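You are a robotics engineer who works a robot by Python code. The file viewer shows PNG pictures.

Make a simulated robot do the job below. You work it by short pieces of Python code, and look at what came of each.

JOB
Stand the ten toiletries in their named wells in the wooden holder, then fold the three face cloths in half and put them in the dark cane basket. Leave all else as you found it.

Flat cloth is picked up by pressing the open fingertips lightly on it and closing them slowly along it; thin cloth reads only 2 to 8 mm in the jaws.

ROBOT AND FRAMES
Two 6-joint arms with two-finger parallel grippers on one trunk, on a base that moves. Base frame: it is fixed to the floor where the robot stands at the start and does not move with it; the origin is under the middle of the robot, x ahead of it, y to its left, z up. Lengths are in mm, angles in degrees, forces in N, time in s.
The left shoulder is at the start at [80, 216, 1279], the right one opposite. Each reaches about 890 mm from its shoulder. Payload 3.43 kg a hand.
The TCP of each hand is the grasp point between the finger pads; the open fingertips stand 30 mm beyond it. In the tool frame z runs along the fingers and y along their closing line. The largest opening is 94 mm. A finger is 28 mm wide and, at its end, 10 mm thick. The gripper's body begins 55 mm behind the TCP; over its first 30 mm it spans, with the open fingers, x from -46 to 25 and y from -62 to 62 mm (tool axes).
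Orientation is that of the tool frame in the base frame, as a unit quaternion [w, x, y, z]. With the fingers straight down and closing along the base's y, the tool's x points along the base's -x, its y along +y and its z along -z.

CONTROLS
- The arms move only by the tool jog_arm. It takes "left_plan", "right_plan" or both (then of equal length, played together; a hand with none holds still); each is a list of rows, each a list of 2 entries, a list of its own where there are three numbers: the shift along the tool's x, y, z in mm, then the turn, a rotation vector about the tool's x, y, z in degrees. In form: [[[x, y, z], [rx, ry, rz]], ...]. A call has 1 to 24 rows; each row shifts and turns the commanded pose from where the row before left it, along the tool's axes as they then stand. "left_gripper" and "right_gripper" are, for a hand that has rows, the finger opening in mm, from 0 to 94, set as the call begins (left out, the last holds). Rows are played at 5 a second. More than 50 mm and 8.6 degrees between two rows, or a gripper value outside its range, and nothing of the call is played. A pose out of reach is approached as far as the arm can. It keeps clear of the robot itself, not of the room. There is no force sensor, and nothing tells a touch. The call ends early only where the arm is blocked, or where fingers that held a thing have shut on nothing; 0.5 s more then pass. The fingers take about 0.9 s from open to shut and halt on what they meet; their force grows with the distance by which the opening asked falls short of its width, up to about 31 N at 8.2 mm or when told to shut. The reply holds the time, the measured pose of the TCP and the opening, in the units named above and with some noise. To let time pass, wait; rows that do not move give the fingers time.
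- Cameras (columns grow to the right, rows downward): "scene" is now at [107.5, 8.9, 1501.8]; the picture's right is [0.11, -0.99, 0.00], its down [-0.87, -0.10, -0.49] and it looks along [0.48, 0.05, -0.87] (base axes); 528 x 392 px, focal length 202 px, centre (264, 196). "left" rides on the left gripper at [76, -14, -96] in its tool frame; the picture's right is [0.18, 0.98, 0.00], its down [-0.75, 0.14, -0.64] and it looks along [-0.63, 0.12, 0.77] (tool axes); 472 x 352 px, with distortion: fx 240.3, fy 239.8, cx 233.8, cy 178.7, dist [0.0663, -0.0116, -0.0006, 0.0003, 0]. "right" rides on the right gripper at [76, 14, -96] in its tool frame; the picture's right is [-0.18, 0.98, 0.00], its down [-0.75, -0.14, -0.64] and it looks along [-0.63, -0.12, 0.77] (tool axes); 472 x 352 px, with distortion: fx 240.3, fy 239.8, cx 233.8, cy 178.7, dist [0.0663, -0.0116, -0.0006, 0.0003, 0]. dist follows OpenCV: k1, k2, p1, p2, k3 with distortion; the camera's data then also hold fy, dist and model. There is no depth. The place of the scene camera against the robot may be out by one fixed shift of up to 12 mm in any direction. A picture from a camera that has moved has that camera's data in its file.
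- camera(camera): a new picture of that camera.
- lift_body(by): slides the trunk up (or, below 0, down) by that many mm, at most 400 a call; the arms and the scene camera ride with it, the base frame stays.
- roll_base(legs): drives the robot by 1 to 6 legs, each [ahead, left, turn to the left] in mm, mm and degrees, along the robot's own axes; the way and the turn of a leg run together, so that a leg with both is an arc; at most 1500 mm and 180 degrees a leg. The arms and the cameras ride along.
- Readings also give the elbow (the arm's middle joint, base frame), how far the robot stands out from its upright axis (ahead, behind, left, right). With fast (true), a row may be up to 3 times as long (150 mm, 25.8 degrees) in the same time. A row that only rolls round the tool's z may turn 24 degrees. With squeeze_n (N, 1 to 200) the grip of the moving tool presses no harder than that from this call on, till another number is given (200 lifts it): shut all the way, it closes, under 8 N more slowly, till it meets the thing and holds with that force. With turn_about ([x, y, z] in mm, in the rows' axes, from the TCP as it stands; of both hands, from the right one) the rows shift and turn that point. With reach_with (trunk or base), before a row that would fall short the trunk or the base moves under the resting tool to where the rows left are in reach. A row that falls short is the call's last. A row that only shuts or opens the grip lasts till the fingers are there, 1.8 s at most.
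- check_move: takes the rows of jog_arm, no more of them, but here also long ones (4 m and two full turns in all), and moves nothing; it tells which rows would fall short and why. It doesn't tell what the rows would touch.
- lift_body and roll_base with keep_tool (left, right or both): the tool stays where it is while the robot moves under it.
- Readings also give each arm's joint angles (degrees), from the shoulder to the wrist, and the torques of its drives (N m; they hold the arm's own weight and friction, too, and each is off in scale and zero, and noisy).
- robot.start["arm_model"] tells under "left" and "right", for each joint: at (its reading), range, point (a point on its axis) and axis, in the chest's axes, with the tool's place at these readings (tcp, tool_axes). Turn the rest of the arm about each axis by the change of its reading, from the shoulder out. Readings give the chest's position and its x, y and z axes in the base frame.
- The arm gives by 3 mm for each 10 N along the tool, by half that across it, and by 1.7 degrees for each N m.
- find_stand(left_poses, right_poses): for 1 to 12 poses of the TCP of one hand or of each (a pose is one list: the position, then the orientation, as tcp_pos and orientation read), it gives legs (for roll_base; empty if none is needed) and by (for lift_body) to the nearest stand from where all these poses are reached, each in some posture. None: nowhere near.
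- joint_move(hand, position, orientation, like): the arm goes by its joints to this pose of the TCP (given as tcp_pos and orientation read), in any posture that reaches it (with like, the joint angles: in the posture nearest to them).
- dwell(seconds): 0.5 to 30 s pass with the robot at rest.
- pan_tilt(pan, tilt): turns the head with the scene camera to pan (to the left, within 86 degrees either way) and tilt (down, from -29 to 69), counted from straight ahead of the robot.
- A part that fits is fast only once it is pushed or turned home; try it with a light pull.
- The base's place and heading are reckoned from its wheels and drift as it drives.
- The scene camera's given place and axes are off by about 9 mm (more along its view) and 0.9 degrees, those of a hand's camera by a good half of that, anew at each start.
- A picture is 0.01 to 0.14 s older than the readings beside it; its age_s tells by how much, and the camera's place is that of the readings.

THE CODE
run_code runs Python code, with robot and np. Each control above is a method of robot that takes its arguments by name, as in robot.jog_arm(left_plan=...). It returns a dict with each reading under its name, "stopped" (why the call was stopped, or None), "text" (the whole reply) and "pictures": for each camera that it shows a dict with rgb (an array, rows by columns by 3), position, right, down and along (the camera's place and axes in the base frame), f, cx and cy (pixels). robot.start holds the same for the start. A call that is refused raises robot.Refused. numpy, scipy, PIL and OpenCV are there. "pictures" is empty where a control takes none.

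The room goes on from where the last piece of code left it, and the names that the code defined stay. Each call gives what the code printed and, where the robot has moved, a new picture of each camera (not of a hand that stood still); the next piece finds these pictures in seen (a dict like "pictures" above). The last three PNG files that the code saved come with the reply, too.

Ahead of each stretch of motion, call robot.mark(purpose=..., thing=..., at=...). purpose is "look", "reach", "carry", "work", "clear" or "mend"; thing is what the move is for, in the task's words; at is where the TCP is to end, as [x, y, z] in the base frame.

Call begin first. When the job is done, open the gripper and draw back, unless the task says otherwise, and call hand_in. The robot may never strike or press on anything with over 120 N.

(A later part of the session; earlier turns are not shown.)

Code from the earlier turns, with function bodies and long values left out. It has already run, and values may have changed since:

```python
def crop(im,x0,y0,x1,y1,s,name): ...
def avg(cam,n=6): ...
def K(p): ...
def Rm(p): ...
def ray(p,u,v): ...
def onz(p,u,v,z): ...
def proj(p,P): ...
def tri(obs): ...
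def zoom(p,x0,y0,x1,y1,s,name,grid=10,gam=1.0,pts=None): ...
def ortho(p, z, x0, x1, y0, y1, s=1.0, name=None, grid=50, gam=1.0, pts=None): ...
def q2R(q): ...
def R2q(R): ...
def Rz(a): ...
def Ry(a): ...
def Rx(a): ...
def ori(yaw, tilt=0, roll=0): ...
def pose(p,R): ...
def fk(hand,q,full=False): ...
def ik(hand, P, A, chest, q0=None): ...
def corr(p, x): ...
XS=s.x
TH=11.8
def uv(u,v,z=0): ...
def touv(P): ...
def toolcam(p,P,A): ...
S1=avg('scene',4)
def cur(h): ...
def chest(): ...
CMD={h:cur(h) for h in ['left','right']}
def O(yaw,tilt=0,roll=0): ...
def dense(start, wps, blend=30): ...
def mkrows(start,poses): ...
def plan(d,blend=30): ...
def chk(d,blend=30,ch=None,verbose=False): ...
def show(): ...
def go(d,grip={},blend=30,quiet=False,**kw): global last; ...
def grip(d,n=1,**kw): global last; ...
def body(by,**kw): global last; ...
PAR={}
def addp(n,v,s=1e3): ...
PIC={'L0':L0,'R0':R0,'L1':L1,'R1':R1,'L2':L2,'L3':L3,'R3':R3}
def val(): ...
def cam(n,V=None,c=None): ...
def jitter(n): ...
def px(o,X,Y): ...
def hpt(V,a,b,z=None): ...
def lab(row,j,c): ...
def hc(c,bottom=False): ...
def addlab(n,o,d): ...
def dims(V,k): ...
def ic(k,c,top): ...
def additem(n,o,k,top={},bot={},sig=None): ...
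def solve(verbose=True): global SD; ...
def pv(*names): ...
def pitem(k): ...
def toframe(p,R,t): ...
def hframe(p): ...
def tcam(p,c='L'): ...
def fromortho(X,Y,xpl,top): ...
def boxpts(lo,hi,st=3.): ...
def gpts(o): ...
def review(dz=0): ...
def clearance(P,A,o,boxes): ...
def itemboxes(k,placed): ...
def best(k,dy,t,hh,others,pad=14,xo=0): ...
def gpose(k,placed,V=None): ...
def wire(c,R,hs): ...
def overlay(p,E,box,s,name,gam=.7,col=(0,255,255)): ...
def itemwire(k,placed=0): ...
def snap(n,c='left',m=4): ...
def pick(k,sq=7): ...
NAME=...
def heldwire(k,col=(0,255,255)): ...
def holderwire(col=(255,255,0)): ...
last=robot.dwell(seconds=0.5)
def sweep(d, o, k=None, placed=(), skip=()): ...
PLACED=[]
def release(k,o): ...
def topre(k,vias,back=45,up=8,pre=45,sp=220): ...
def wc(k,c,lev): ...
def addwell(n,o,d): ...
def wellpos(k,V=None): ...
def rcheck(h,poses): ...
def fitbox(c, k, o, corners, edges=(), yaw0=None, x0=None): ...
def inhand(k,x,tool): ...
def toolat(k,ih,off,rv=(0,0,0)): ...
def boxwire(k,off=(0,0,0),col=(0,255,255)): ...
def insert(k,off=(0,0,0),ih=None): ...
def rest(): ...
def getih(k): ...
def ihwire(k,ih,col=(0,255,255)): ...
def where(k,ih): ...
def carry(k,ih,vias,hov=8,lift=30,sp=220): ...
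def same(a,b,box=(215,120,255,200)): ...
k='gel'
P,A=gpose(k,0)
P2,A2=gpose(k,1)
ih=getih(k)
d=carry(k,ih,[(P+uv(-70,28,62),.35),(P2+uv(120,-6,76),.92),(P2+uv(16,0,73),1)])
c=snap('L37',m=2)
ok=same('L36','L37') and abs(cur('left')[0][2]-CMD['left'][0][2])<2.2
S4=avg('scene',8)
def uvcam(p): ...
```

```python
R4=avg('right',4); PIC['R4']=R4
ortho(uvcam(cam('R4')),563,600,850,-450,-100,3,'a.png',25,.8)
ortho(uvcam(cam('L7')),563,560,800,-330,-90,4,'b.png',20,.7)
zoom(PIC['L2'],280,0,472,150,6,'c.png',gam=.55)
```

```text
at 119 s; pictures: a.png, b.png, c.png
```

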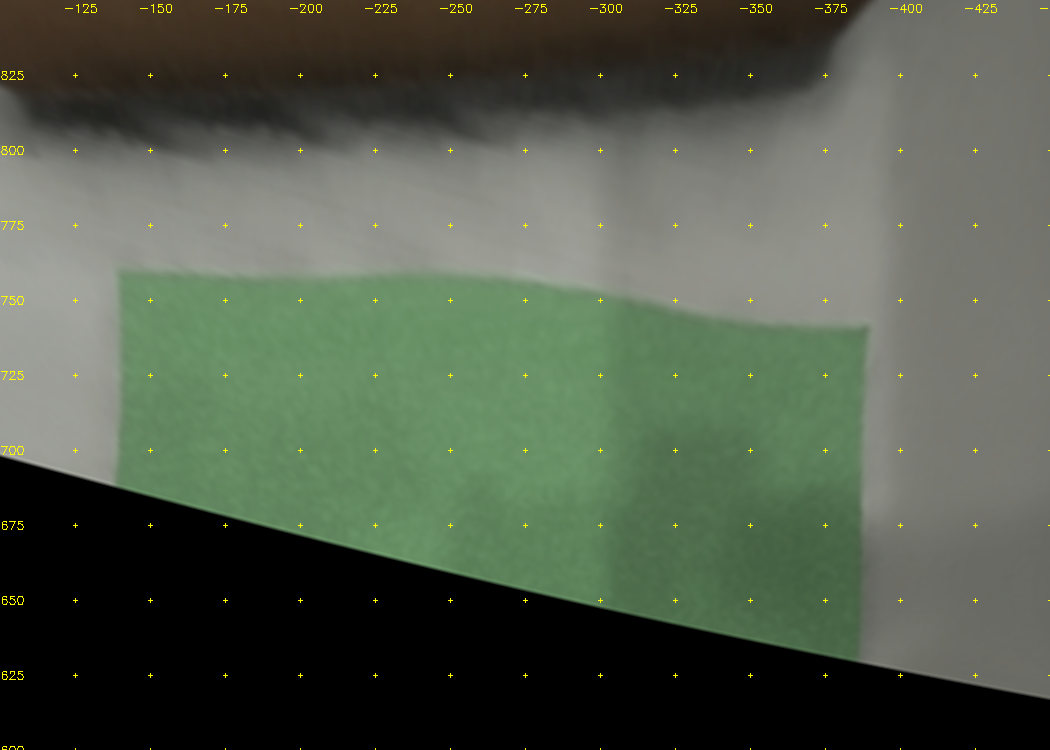

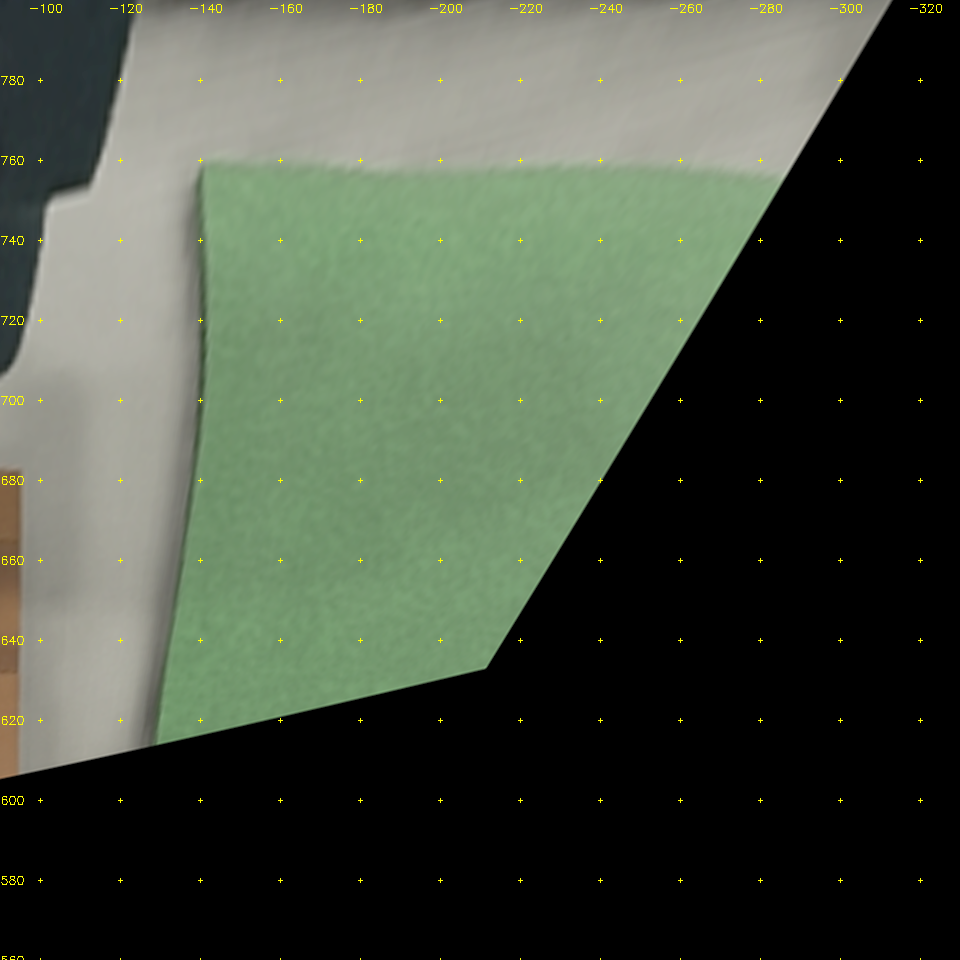

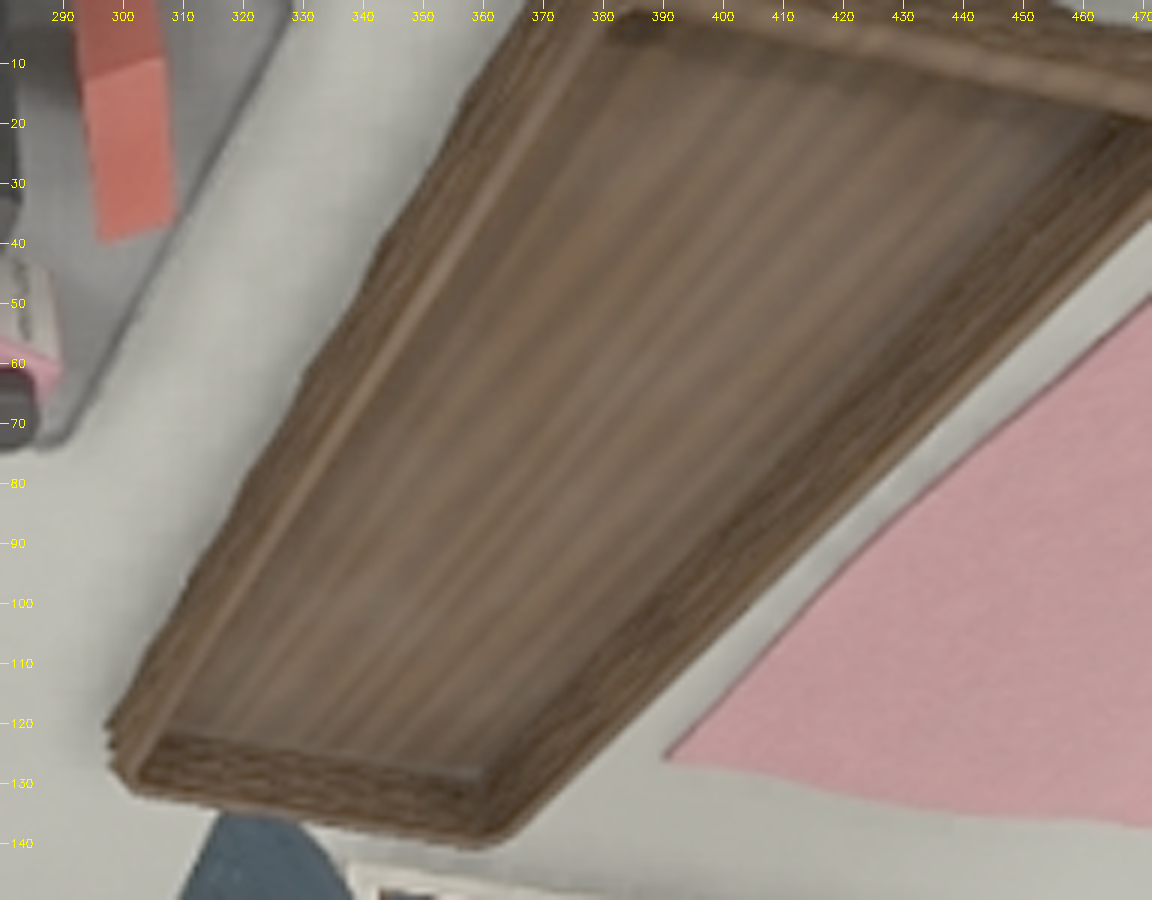

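```python
zoom(PIC['L26'],180,80,472,240,4.2,'a.png',gam=.5)
zoom(S4,0,90,220,290,5,'b.png',gam=.7)
zoom(S1,0,150,200,290,5.5,'c.png',gam=.7)
```

```text
at 119 s; pictures: a.png, b.png, c.png
```

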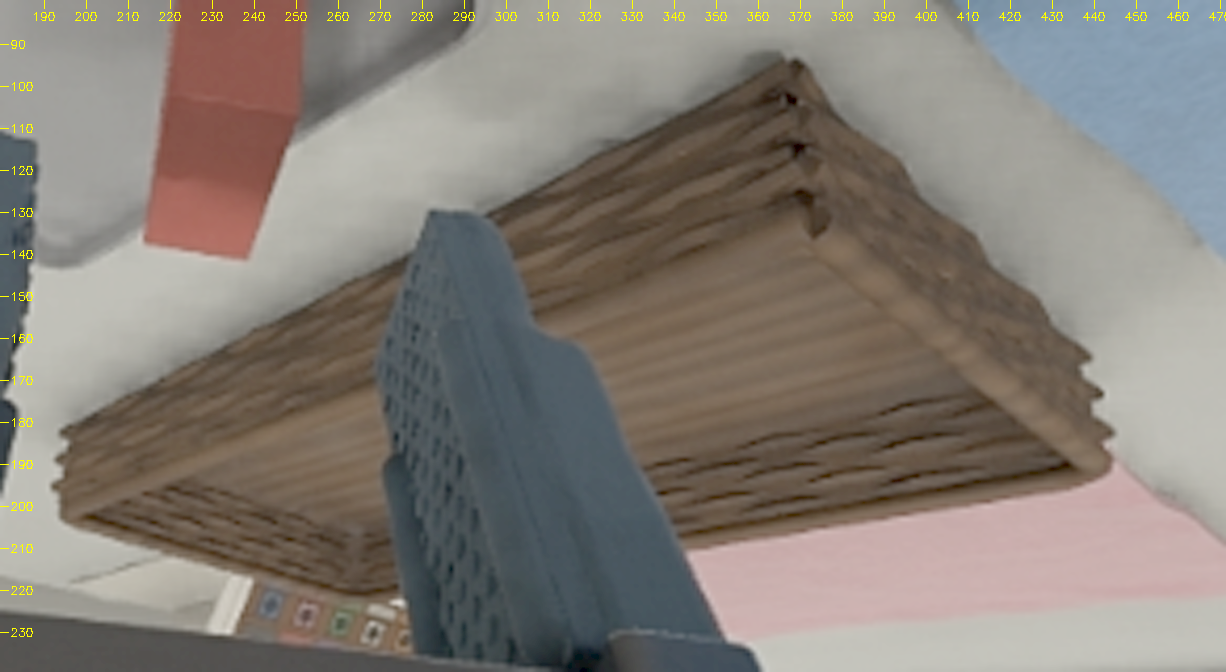

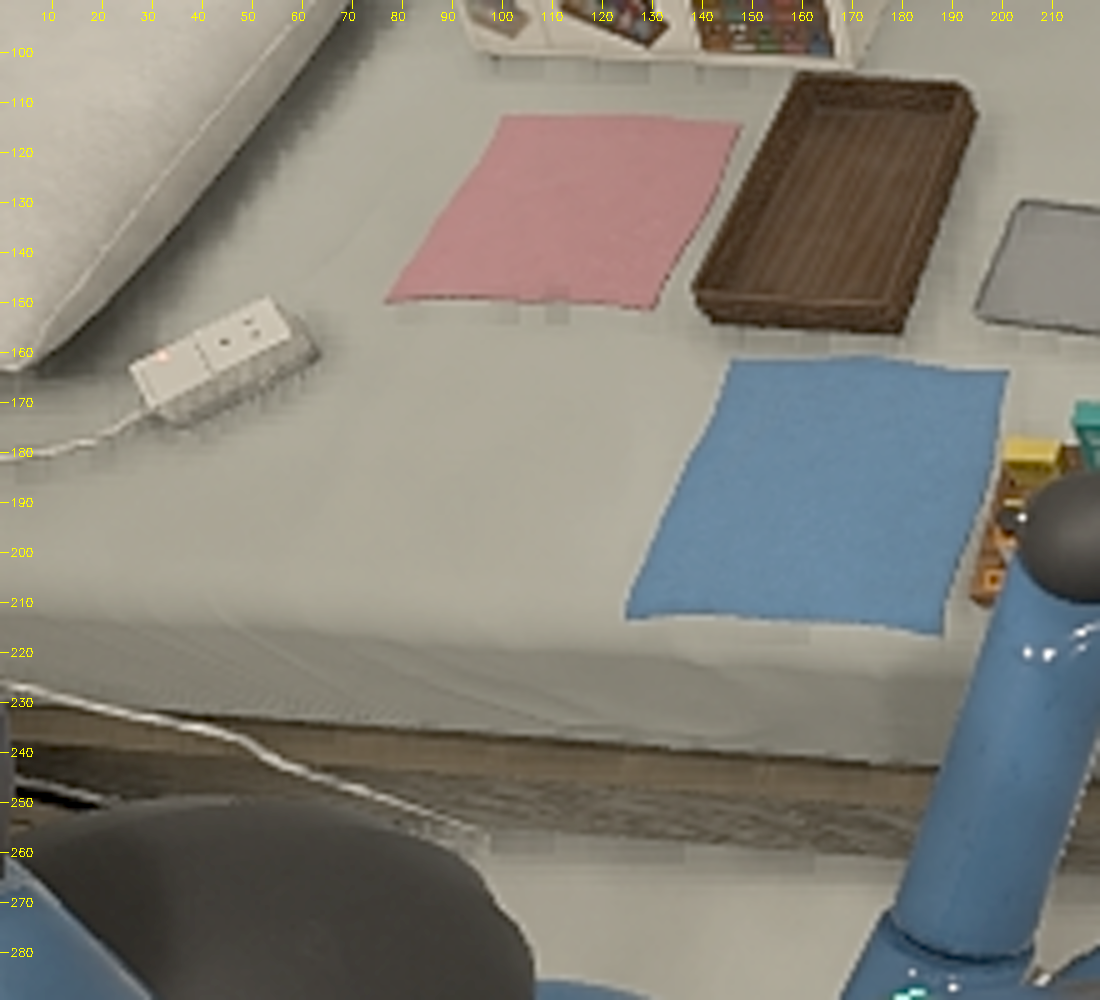

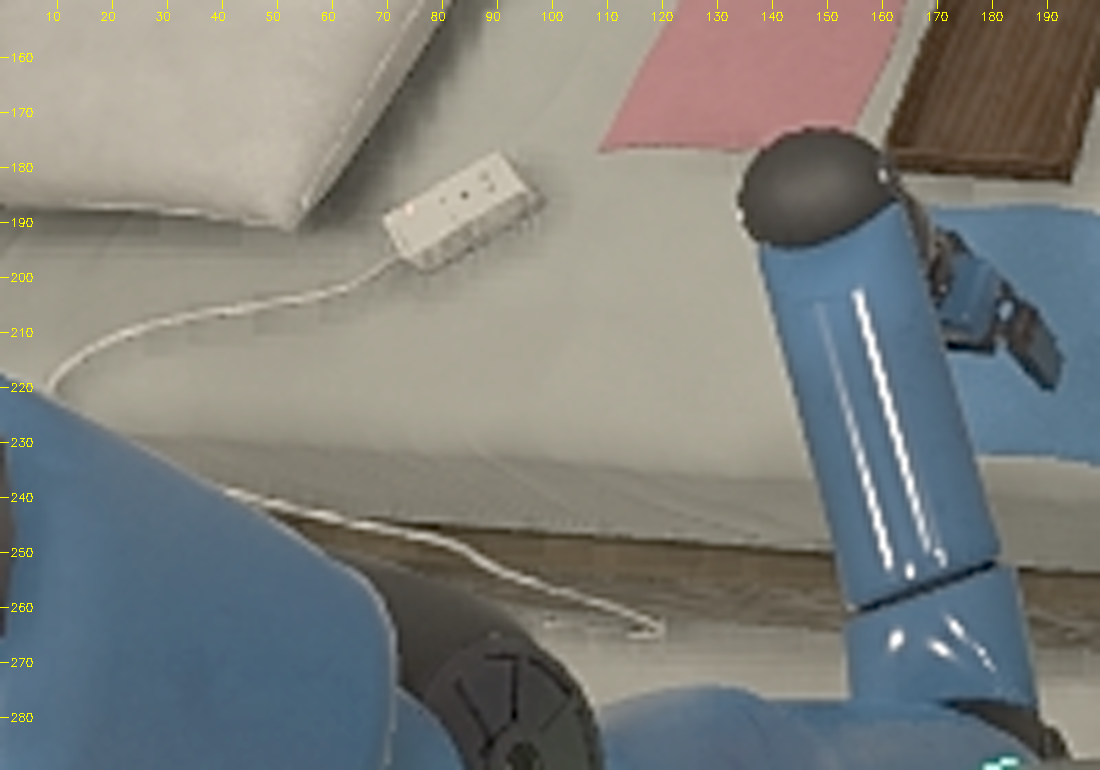

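```python
a=cam('L26');b=cam('L2');o=(180,80,4.2);o2=(280,0,6)
for n,p,q in [('FR top',(65,517),(127,792)),('FL top',(355,597),(505,845)),('FL floor',(352,527),(485,768))]:
    X,e=tri([(a,*px(o,*p)),(b,*px(o2,*q))]); print(n,touv(X),e)
for n,p,z in [('NR bot',(785,55),562),('FR bot',(62,432),563),('NL bot',(1090,355),563),('NR top',(815,225),602),('NL top',(1110,465),602)]: print(n,touv(onz(a,*px(o,*p),z)))
print('pink FR',touv(onz(b,*px(o2,662,759),563)))
GR={'NL':(507,-118),'NR':(487,-361),'FL':(760,-140),'FR':(741,-389)}
for h,P in [('left',(520,-140)),('left',(745,-165)),('right',(500,-340)),('right',(728,-365))]:
    for t in [0,8]: print(h,P,t,ik(h,uv(*P,592),O(0,t),chest(),[0,20,0,90,0,-100,0]))
```

```text
FR top [1082.   342.1  599.3] [array([-0.2, -0. ]), array([ 0.1, -0. ])]
FL top [1082.6  514.8  597.1] [array([ 0.8, -0. ]), array([-0.7,  0.2])]
FL floor [1071.4  503.   565. ] [array([ 1.7, -0. ]), array([-1.5,  0.6])]
NR bot [783.1 336.2 562. ]
FR bot [1081.9  335.1  563. ]
NL bot [784. 518. 563.]
NR top [783.7 338.7 602. ]
NL top [784.1 504.8 602. ]
pink FR [1050.5  575.3  563. ]
left (520, -140) 0 (array([ -39.4,   13.3,    0. ,   98.2,    0. , -111.5,   41.1]), np.float64(5.742722319240018e-12))
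left (520, -140) 8 (array([ -42. ,   10. ,    0. ,  102.3,   -5.7, -106.5,   41.9]), np.float64(1.579404524648323e-11))
left (745, -165) 0 (array([-27.5,  55.8,   0. ,  24.6,   0. , -80.4,  29.2]), np.float64(1.0221428512418677e-12))
left (745, -165) 8 (array([-28.8,  45.8,   0. ,  44.1,  -4.1, -83. ,  30.8]), np.float64(7.870615579418022e-13))
right (500, -340) 0 (array([   7.3,   -3.3,    0. ,  118.4,   -0. , -115. ,   -9.1]), np.float64(0.6412678929429309))
right (500, -340) 8 (array([   8.2,   -7.7,    0. ,  122.6,    1.4, -107. ,   -9.5]), np.float64(2.736819476573702e-13))
right (728, -365) 0 (array([   6.1,   33.3,    0. ,   66.9,   -0. , -100.3,   -7.9]), np.float64(8.390358526366152e-13))
right (728, -365) 8 (array([  6.6,  28.1,   0. ,  75.4,   1.2, -95.6,  -8.1]), np.float64(2.3910442340156413e-13))
at 119 s; pictures: none, as the robot has not moved
```

```python
BZ=562.
PL=uv(751,-168,BZ+30); PR=uv(733,-360,BZ+30); AV=O(-3,0)
P,A=CMD['left']
d={'left':[(P-22*A[:,2]+[0,0,18],A,130,20),(uv(575,35,730),O(-1,26),200,35),(uv(720,-130,715),O(-3,10),220,50),(PL+[0,0,30],O(-3,0),130)],
   'right':[(uv(640,-330,740),O(-1,22),200,50),(PR+[0,0,30],AV,130)]}
chk(d); sweep(d,40,None,PLACED)
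```

```text
left 13 rows maxerr 0.0 min [ -27.5   -9.2    0.    30.6   -9.1 -114.9   14. ] max [-15.7  55.6   0.  133.7   0.  -86.2  26.2] end [-27.5  55.6   0.   30.6   0.  -86.2  26.2]
right 13 rows maxerr 0.0 min [  -0.4    4.8    0.    69.9   -0.  -114.3   -4.3] max [   5.5   34.7    0.   139.     1.9 -104.7   -0.8] end [   5.5   34.7    0.    69.9   -0.  -104.7   -4.3]
hand {'gel': 6.5, 'lotion': 9.8, 'cond': 10.1} load {}
at 119 s; pictures: none, as the robot has not moved
```

```python
robot.mark(purpose='reach',thing='green face cloth',at=[float(v) for v in PL])
go(d,{'left':42,'right':42})
a=snap('L38');b=snap('R5','right')
def tipwire(P,A,o,col=(0,255,255)):
    E=[]
    for s in(-1,1):
        c=[P+A@[x,s*y,30] for x,y in[(-14,o/2),(14,o/2),(14,o/2+10),(-14,o/2+10)]]; E+=[(c[i],c[(i+1)%4],col) for i in range(4)]
    return E
overlay(a,tipwire(PL,AV,42),(100,0,400,220),3.5,'a.png'); overlay(b,tipwire(PR,AV,42),(100,0,400,220),3.5,'b.png')
print(last['text'])
```

```text
left uv [ 751.8 -167.8  622. ] err [0.7 0.4 0. ] ang 0.2 w 42.6 q [-27.4, 55.7, 0.0, 30.4, -0.1, -86.1, 26.3]
right uv [ 732.1 -359.6  622.4] err [-0.9  0.2  0.4] ang 0.4 w 42.0 q [5.5, 34.4, 0.0, 70.6, -0.2, -104.8, -4.4]
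chest [ 123.2  -47.1 1058.9   10. ] stopped None
time: 121.7
left_tcp_pos: [770.2, -10.5, 622.0]
left_orientation: [0.001, -0.078, 0.997, 0.001]
left_gripper_width: 42.6
left_joint angles: [-27.4, 55.7, 0.0, 30.4, -0.1, -86.1, 26.3]
left_joint torques: [-0.09, 20.59, 0.0, 6.35, -0.03, 0.05, 0.02]
left_elbow: [470.0, 83.0, 886.0]
right_tcp_pos: [790.2, -202.3, 622.4]
right_orientation: [0.002, -0.078, 0.997, -0.002]
right_gripper_width: 42.0
right_joint angles: [5.5, 34.4, 0.0, 70.6, -0.2, -104.8, -4.4]
right_joint torques: [-0.08, 20.71, 0.08, 6.99, 0.04, 0.09, 0.0]
right_elbow: [474.0, -227.0, 781.0]
left joints allow a turn about the tool's z of: [190.0, -140.0]
right joints allow a turn about the tool's z of: [170.0, -160.0]
trunk travel left (down, up): [-390.0, 450.0]
robot x, y, heading: [124.6, -48.0, 10.0]
stands out: [700.0, 410.0, 340.0, 340.0]
chest position: [123.2, -47.1, 1058.9]
chest axes: [[0.9847, 0.174, -0.0001], [-0.174, 0.9847, 0.0], [0.0001, 0.0001, 1.0]]
head pan, tilt: [6.5, 60.9]
at 122 s; pictures: scene, right, left, a.png, b.png
```

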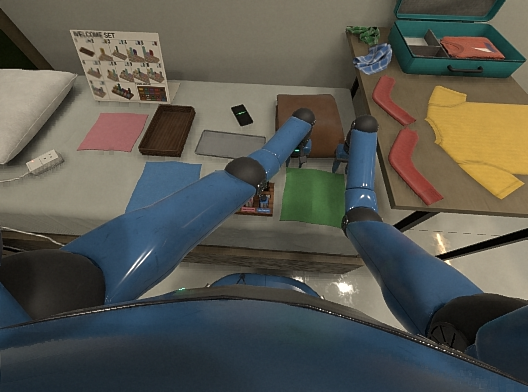

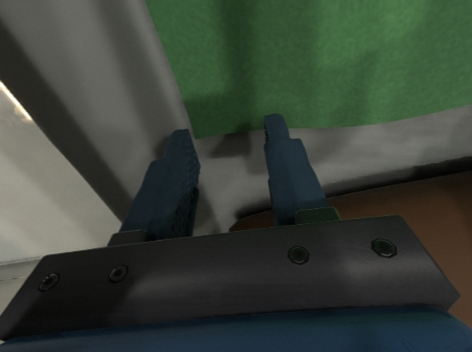

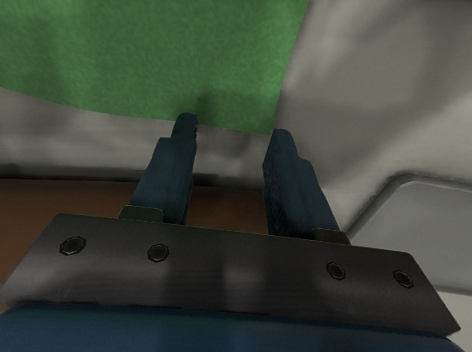

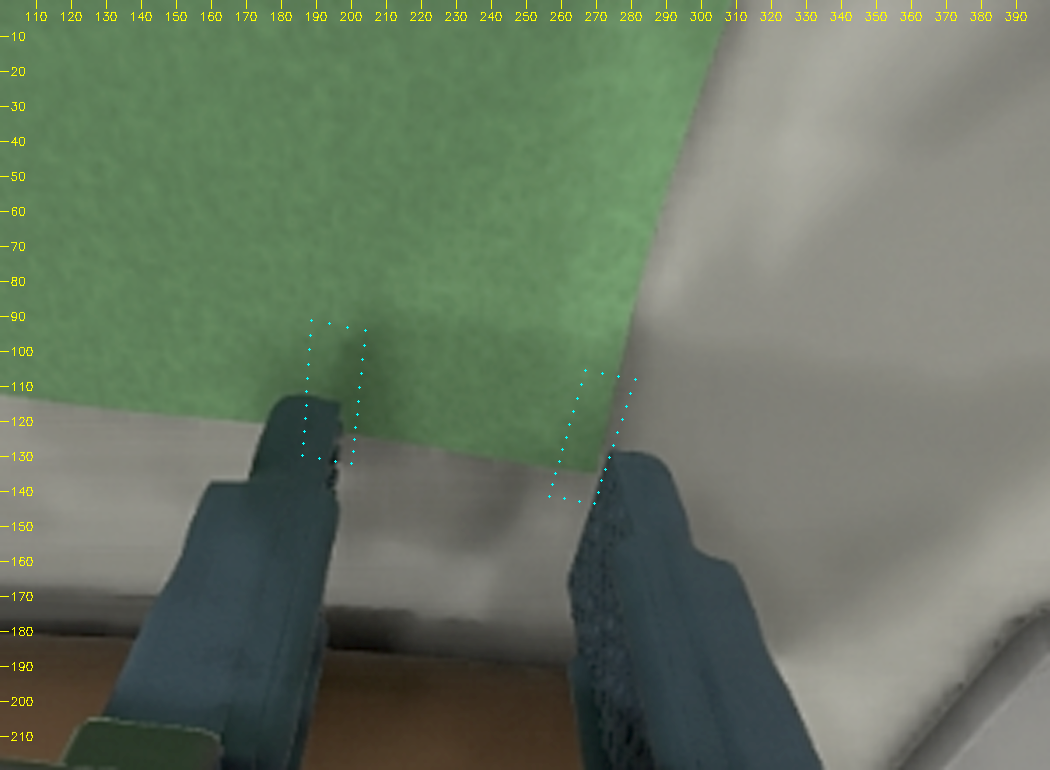

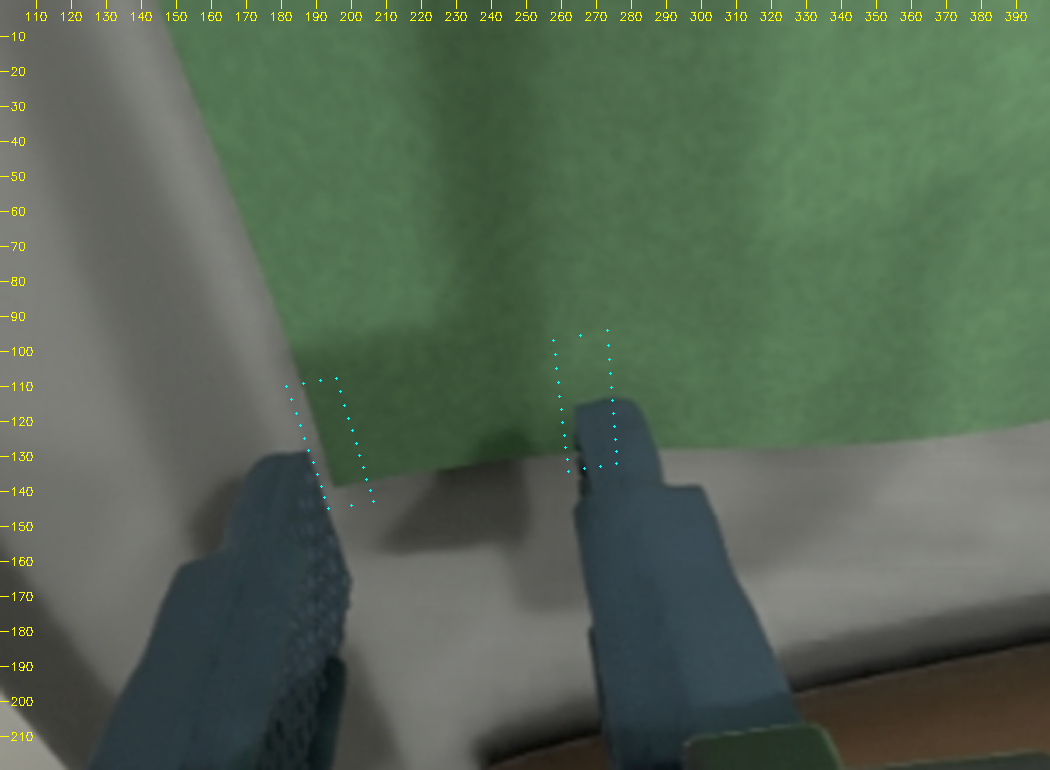

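```python
PL=uv(751,-169.5,591); PR=uv(733.5,-358.5,591)
t0={h:np.array(last[h+'_joint torques']) for h in CMD}
go({'left':[(PL+[0,0,7],AV,70,0),(PL,AV,20)],'right':[(PR+[0,0,7],AV,70,0),(PR,AV,20)]})
for h in CMD: print(h,t0[h],np.array(last[h+'_joint torques']))
a=snap('L39',m=2);b=snap('R6','right',2)
zoom(a,140,60,340,200,5,'a.png',gam=.7);zoom(b,140,60,340,200,5,'b.png',gam=.7)
```

```text
left uv [ 749.2 -167.9  594.9] err [-2.1  1.2  3.9] ang 0.2 w 39.8 q [-27.5, 60.6, 0.0, 15.1, -0.1, -75.6, 26.4]
right uv [ 733.7 -358.4  593.5] err [0.2 0.1 2.5] ang 0.4 w 42.0 q [5.3, 34.2, 0.0, 65.6, -0.1, -99.6, -4.3]
chest [ 122.5  -47.1 1059.2   10. ] stopped None
left [-0.1 20.6  0.   6.3 -0.   0.1  0. ] [ 0.1 20.  -0.1  5.9 -0.1 -0.1 -0. ]
right [-0.1 20.7  0.1  7.   0.   0.1  0. ] [-0.2 18.6 -0.1  5.2  0.1  0.4 -0. ]
at 123 s; pictures: scene, right, left, a.png, b.png
```

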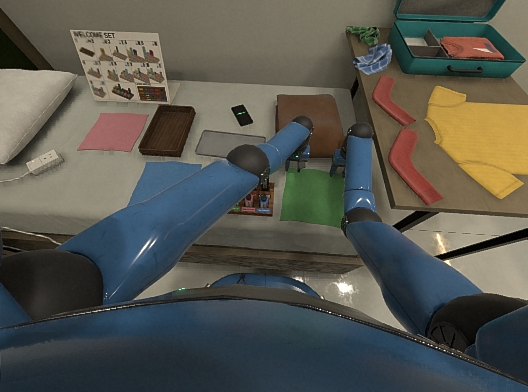

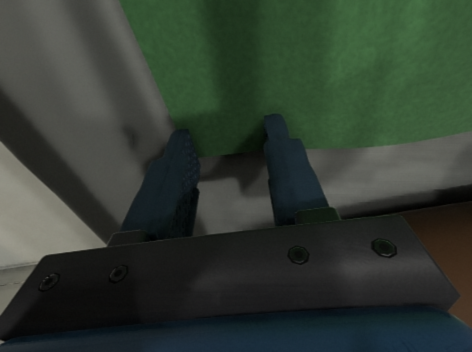

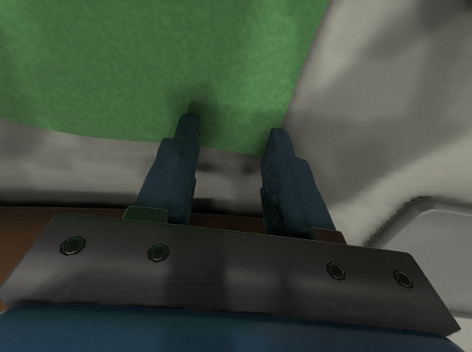

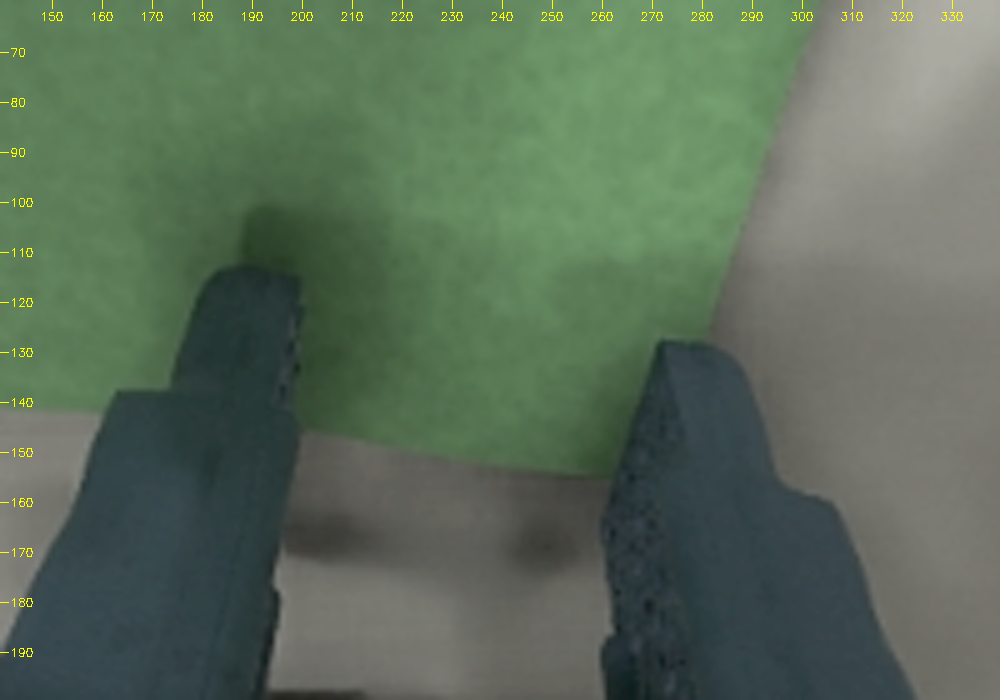

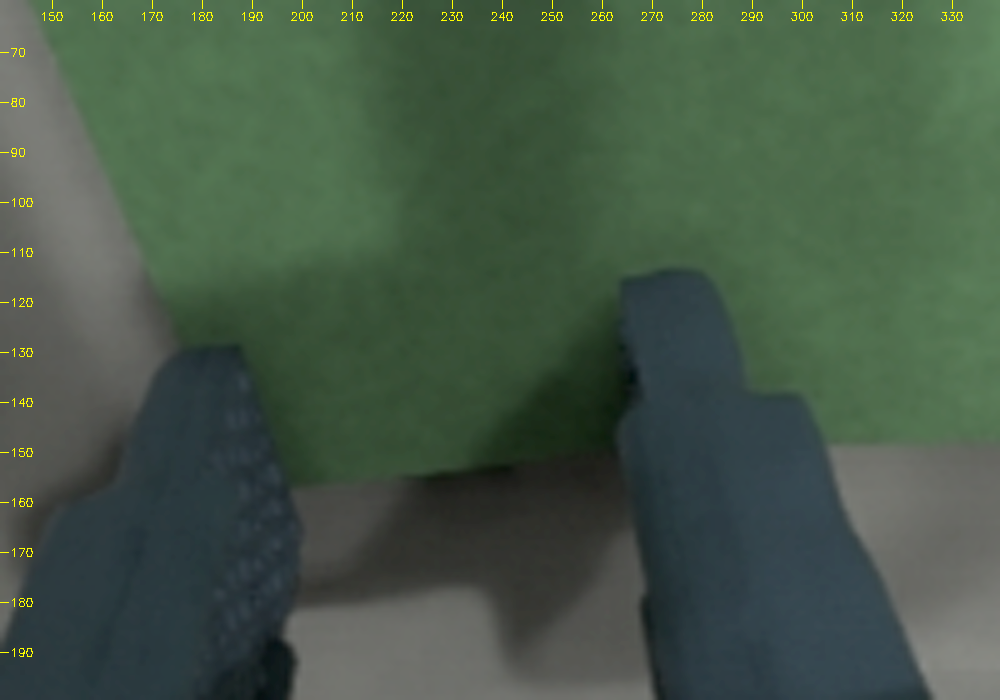

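```python
def tcp_from_corner(C,A): return C-A@np.array([14,0,30.])
def corner(P,A): return P+A@np.array([14,0,30.])
AL=O(-3,3); CL=corner(PL,AV)+[0,0,.3]
robot.mark(purpose='work',thing='green face cloth',at=[float(v) for v in PL])
go({'left':[(tcp_from_corner(CL,AL),AL,20)]})
print(last['left_joint torques'])
```

```text
left uv [ 747.5 -167.9  596. ] err [-2.2  1.1  4. ] ang 0.3 w 39.8 q [-28.1, 52.0, 0.0, 32.9, -1.7, -82.2, 27.2]
right uv [ 733.8 -358.4  593.5] err [0.3 0.1 2.5] ang 0.4 w 42.0 q [5.3, 34.2, 0.0, 65.6, -0.1, -99.7, -4.3]
chest [ 122.5  -47.1 1059.1   10. ] stopped None
[0.44, 19.63, -0.23, 6.33, 0.08, -0.03, -0.06]
at 124 s; pictures: scene, left
```

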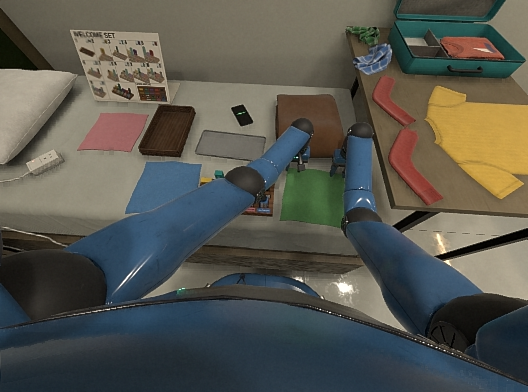

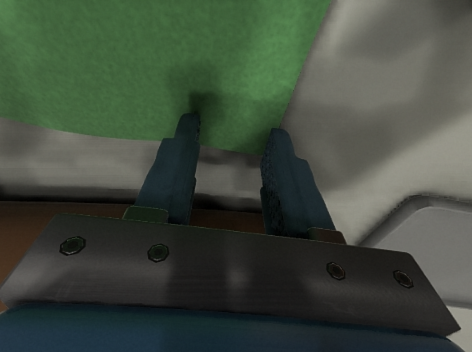

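```python
CMD['left']=(cur('left')[0],AL)
go({'left':[(tcp_from_corner(CL,AL)+uv(0,0,-.3),AL,15)]})
print(last['left_joint torques'])
```

```text
left uv [ 748.7 -168.8  594. ] err [-0.8  0.5  2.3] ang 0.3 w 42.3 q [-28.1, 53.4, 0.0, 29.7, -1.6, -80.5, 27.3]
right uv [ 733.7 -358.4  593.6] err [0.2 0.1 2.6] ang 0.4 w 42.0 q [5.3, 34.2, 0.0, 65.6, -0.2, -99.5, -4.2]
chest [ 121.9  -47.  1059.2   10. ] stopped None
[-0.13, 19.03, -0.06, 5.65, 0.17, 0.61, -0.05]
at 125 s; pictures: scene
```

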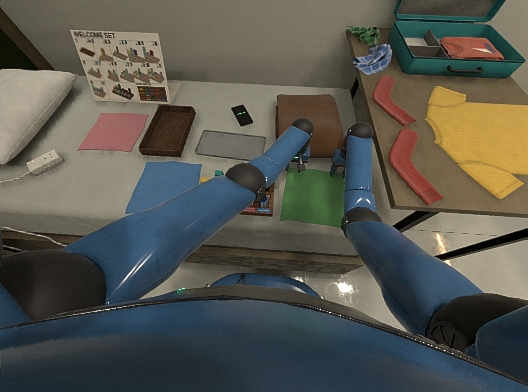

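```python
def slide(d,n,grip,**kw):
    global last
    args={}; new={}
    for h,dv in d.items():
        P,A=CMD[h]; ps=[(P+np.array(dv)*(i+1)/n,A) for i in range(n)]
        args[h+'_plan']=mkrows(CMD[h],ps); args[h+'_gripper']=float(grip); new[h]=ps[-1]
    last=robot.jog_arm(**args,**kw)
    if last['stopped']: print(last['text']); CMD.update({h:cur(h) for h in d})
    else: CMD.update(new)
    show()
e=Rz(TH-3)@[0,1,0]
slide({'left':-13*e,'right':13*e},6,0,squeeze_n=14)
a=snap('L40',m=2);b=snap('R7','right',2)
zoom(a,120,40,360,220,4.5,'a.png',gam=.7);zoom(b,120,40,360,220,4.5,'b.png',gam=.7)
```

```text
left uv [ 749.6 -183.6  594. ] err [ 1.1 -1.   2.3] ang 0.2 w 5.6 q [-29.1, 58.7, 0.0, 19.1, -1.4, -75.1, 28.3]
right uv [ 734.5 -346.1  593.7] err [ 0.5 -0.5  2.7] ang 0.2 w 4.5 q [4.1, 34.4, 0.0, 65.5, -0.1, -100.0, -2.8]
chest [ 122.1  -47.3 1058.1   10. ] stopped None
at 127 s; pictures: scene, right, left, a.png, b.png
```

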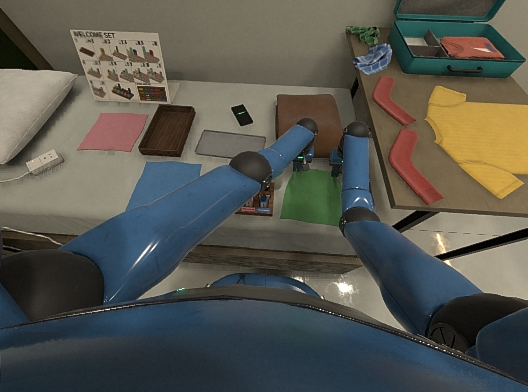

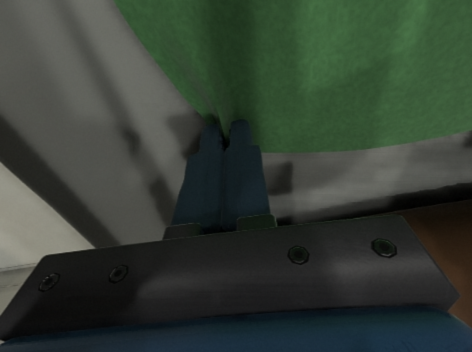

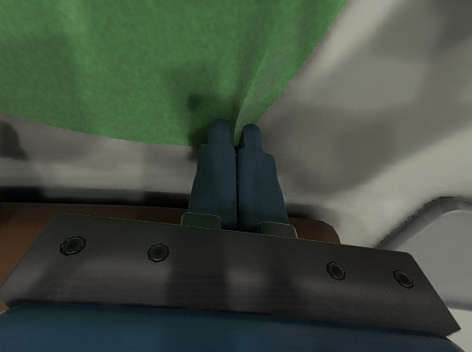

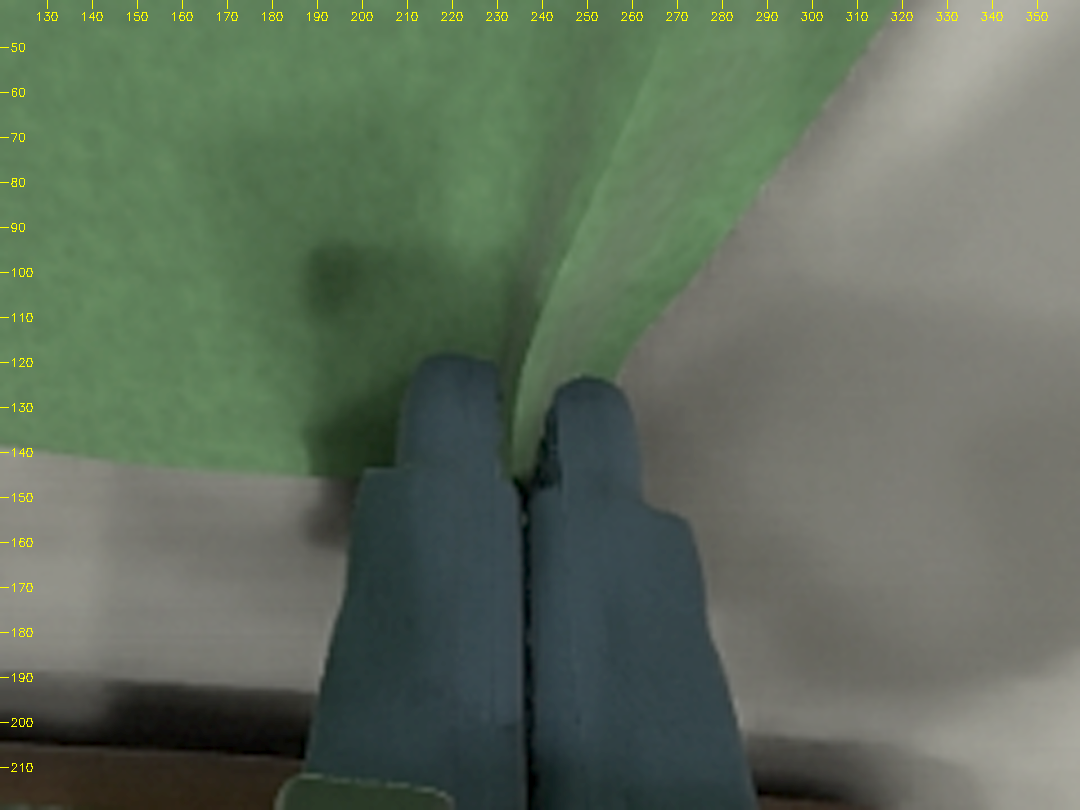

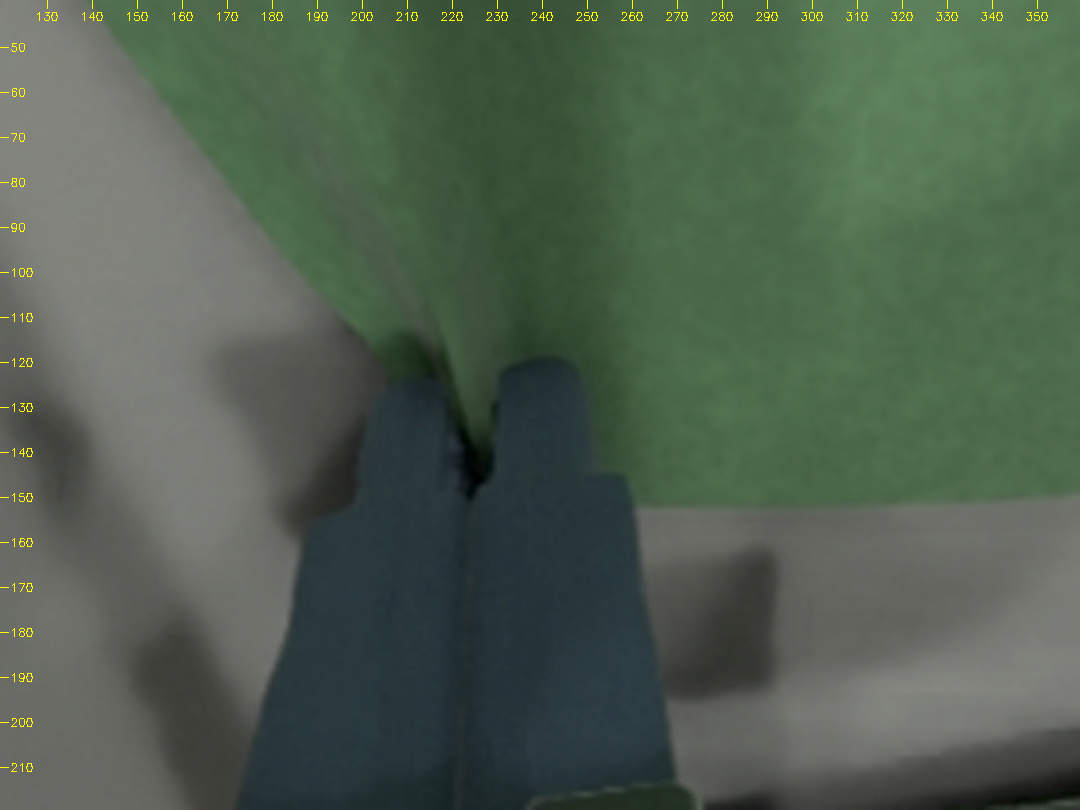

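```python
def arc(h,C1,yaw1,t1,ss,peak=88,sp=130,start=None):
    P,A=start or CMD[h]; C0=corner(P,A); t0=np.degrees(np.arccos(-A[2,2])); y0=np.degrees(np.arctan2(-A[0,1],A[1,1]))-TH; w=[]
    for s in ss:
        C=C0+(C1-C0)*s+[0,0,peak*max(np.sin(np.pi*s),0)**.8]; Ai=O(y0+(yaw1-y0)*s,t0+(t1-t0)*s**.85); w.append((tcp_from_corner(C,Ai),Ai,sp,10))
    return w
ST={h:CMD[h] for h in CMD}
END={'left':uv(524,-159,569),'right':uv(509,-321,569)}
d={h:arc(h,END[h],-4.5,45,np.linspace(0,1,13)[1:]) for h in CMD}
chk(d); sweep(d,5,None,PLACED)
d1={h:d[h][:6] for h in d}
robot.mark(purpose='work',thing='green face cloth',at=[float(v) for v in d['left'][-1][0]])
go(d1,{'left':0,'right':0},squeeze_n=30)
```

```text
left 12 rows maxerr 0.0 min [ -57.5   -2.6    0.    39.3  -36.1 -100.1   28.6] max [-29.7  49.6   0.  111.   -2.4 -78.4  53.3] end [-57.5  -2.6   0.  108.4 -36.1 -78.4  53.3]
right 12 rows maxerr 0.0 min [   4.1  -29.8    0.    72.5    0.1 -107.5   -2.8] max [  4.7  31.4   0.  133.8   1.7 -55.2  -1.9] end [  4.7 -29.8   0.  129.9   1.7 -55.2  -2.4]
hand {'comb': 69.1, 'mouth': 76.6, 'lotion': 119.4} load {}
left uv [ 629.8 -171.1  685.9] err [ 0.5 -0.7 -0.2] ang 0.2 w 3.9 q [-40.2, 21.8, 0.0, 99.7, -16.3, -99.8, 32.5]
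right uv [ 614.5 -332.7  686.3] err [-0.2  0.2  0.2] ang 0.4 w 3.9 q [4.5, 6.2, 0.0, 122.7, 1.2, -104.1, -2.2]
chest [ 123.4  -47.3 1058.1   10. ] stopped None
at 130 s; pictures: scene, right, left
```

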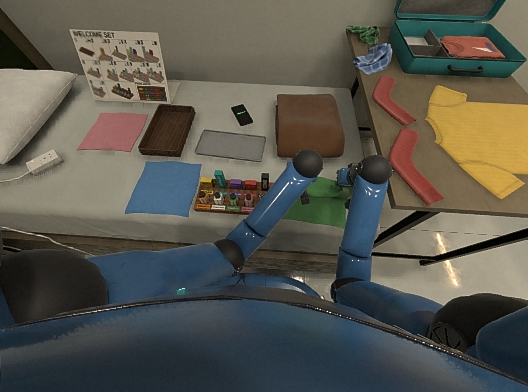

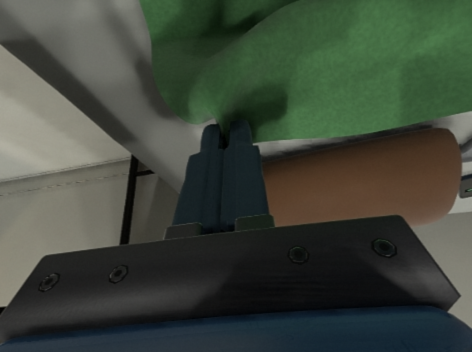

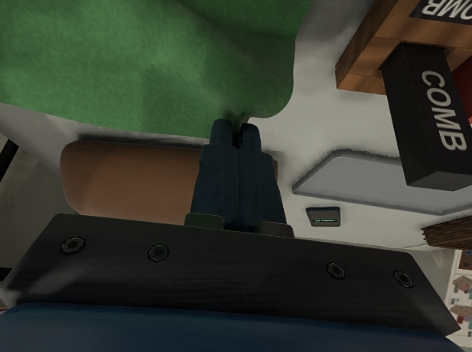

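```python
S5=avg('scene',5)
zoom(S5,260,140,400,240,8,'a.png',gam=.7)
ortho(uvcam(corr(S5,XS)),563,400,850,-480,-30,2,'b.png',25,.8,pts=list(GR.values()))
ortho(uvcam(corr(S4,XS)),563,400,850,-480,-30,2,'c.png',25,.8,pts=list(GR.values()))
```

```text
at 130 s; pictures: a.png, b.png, c.png
```

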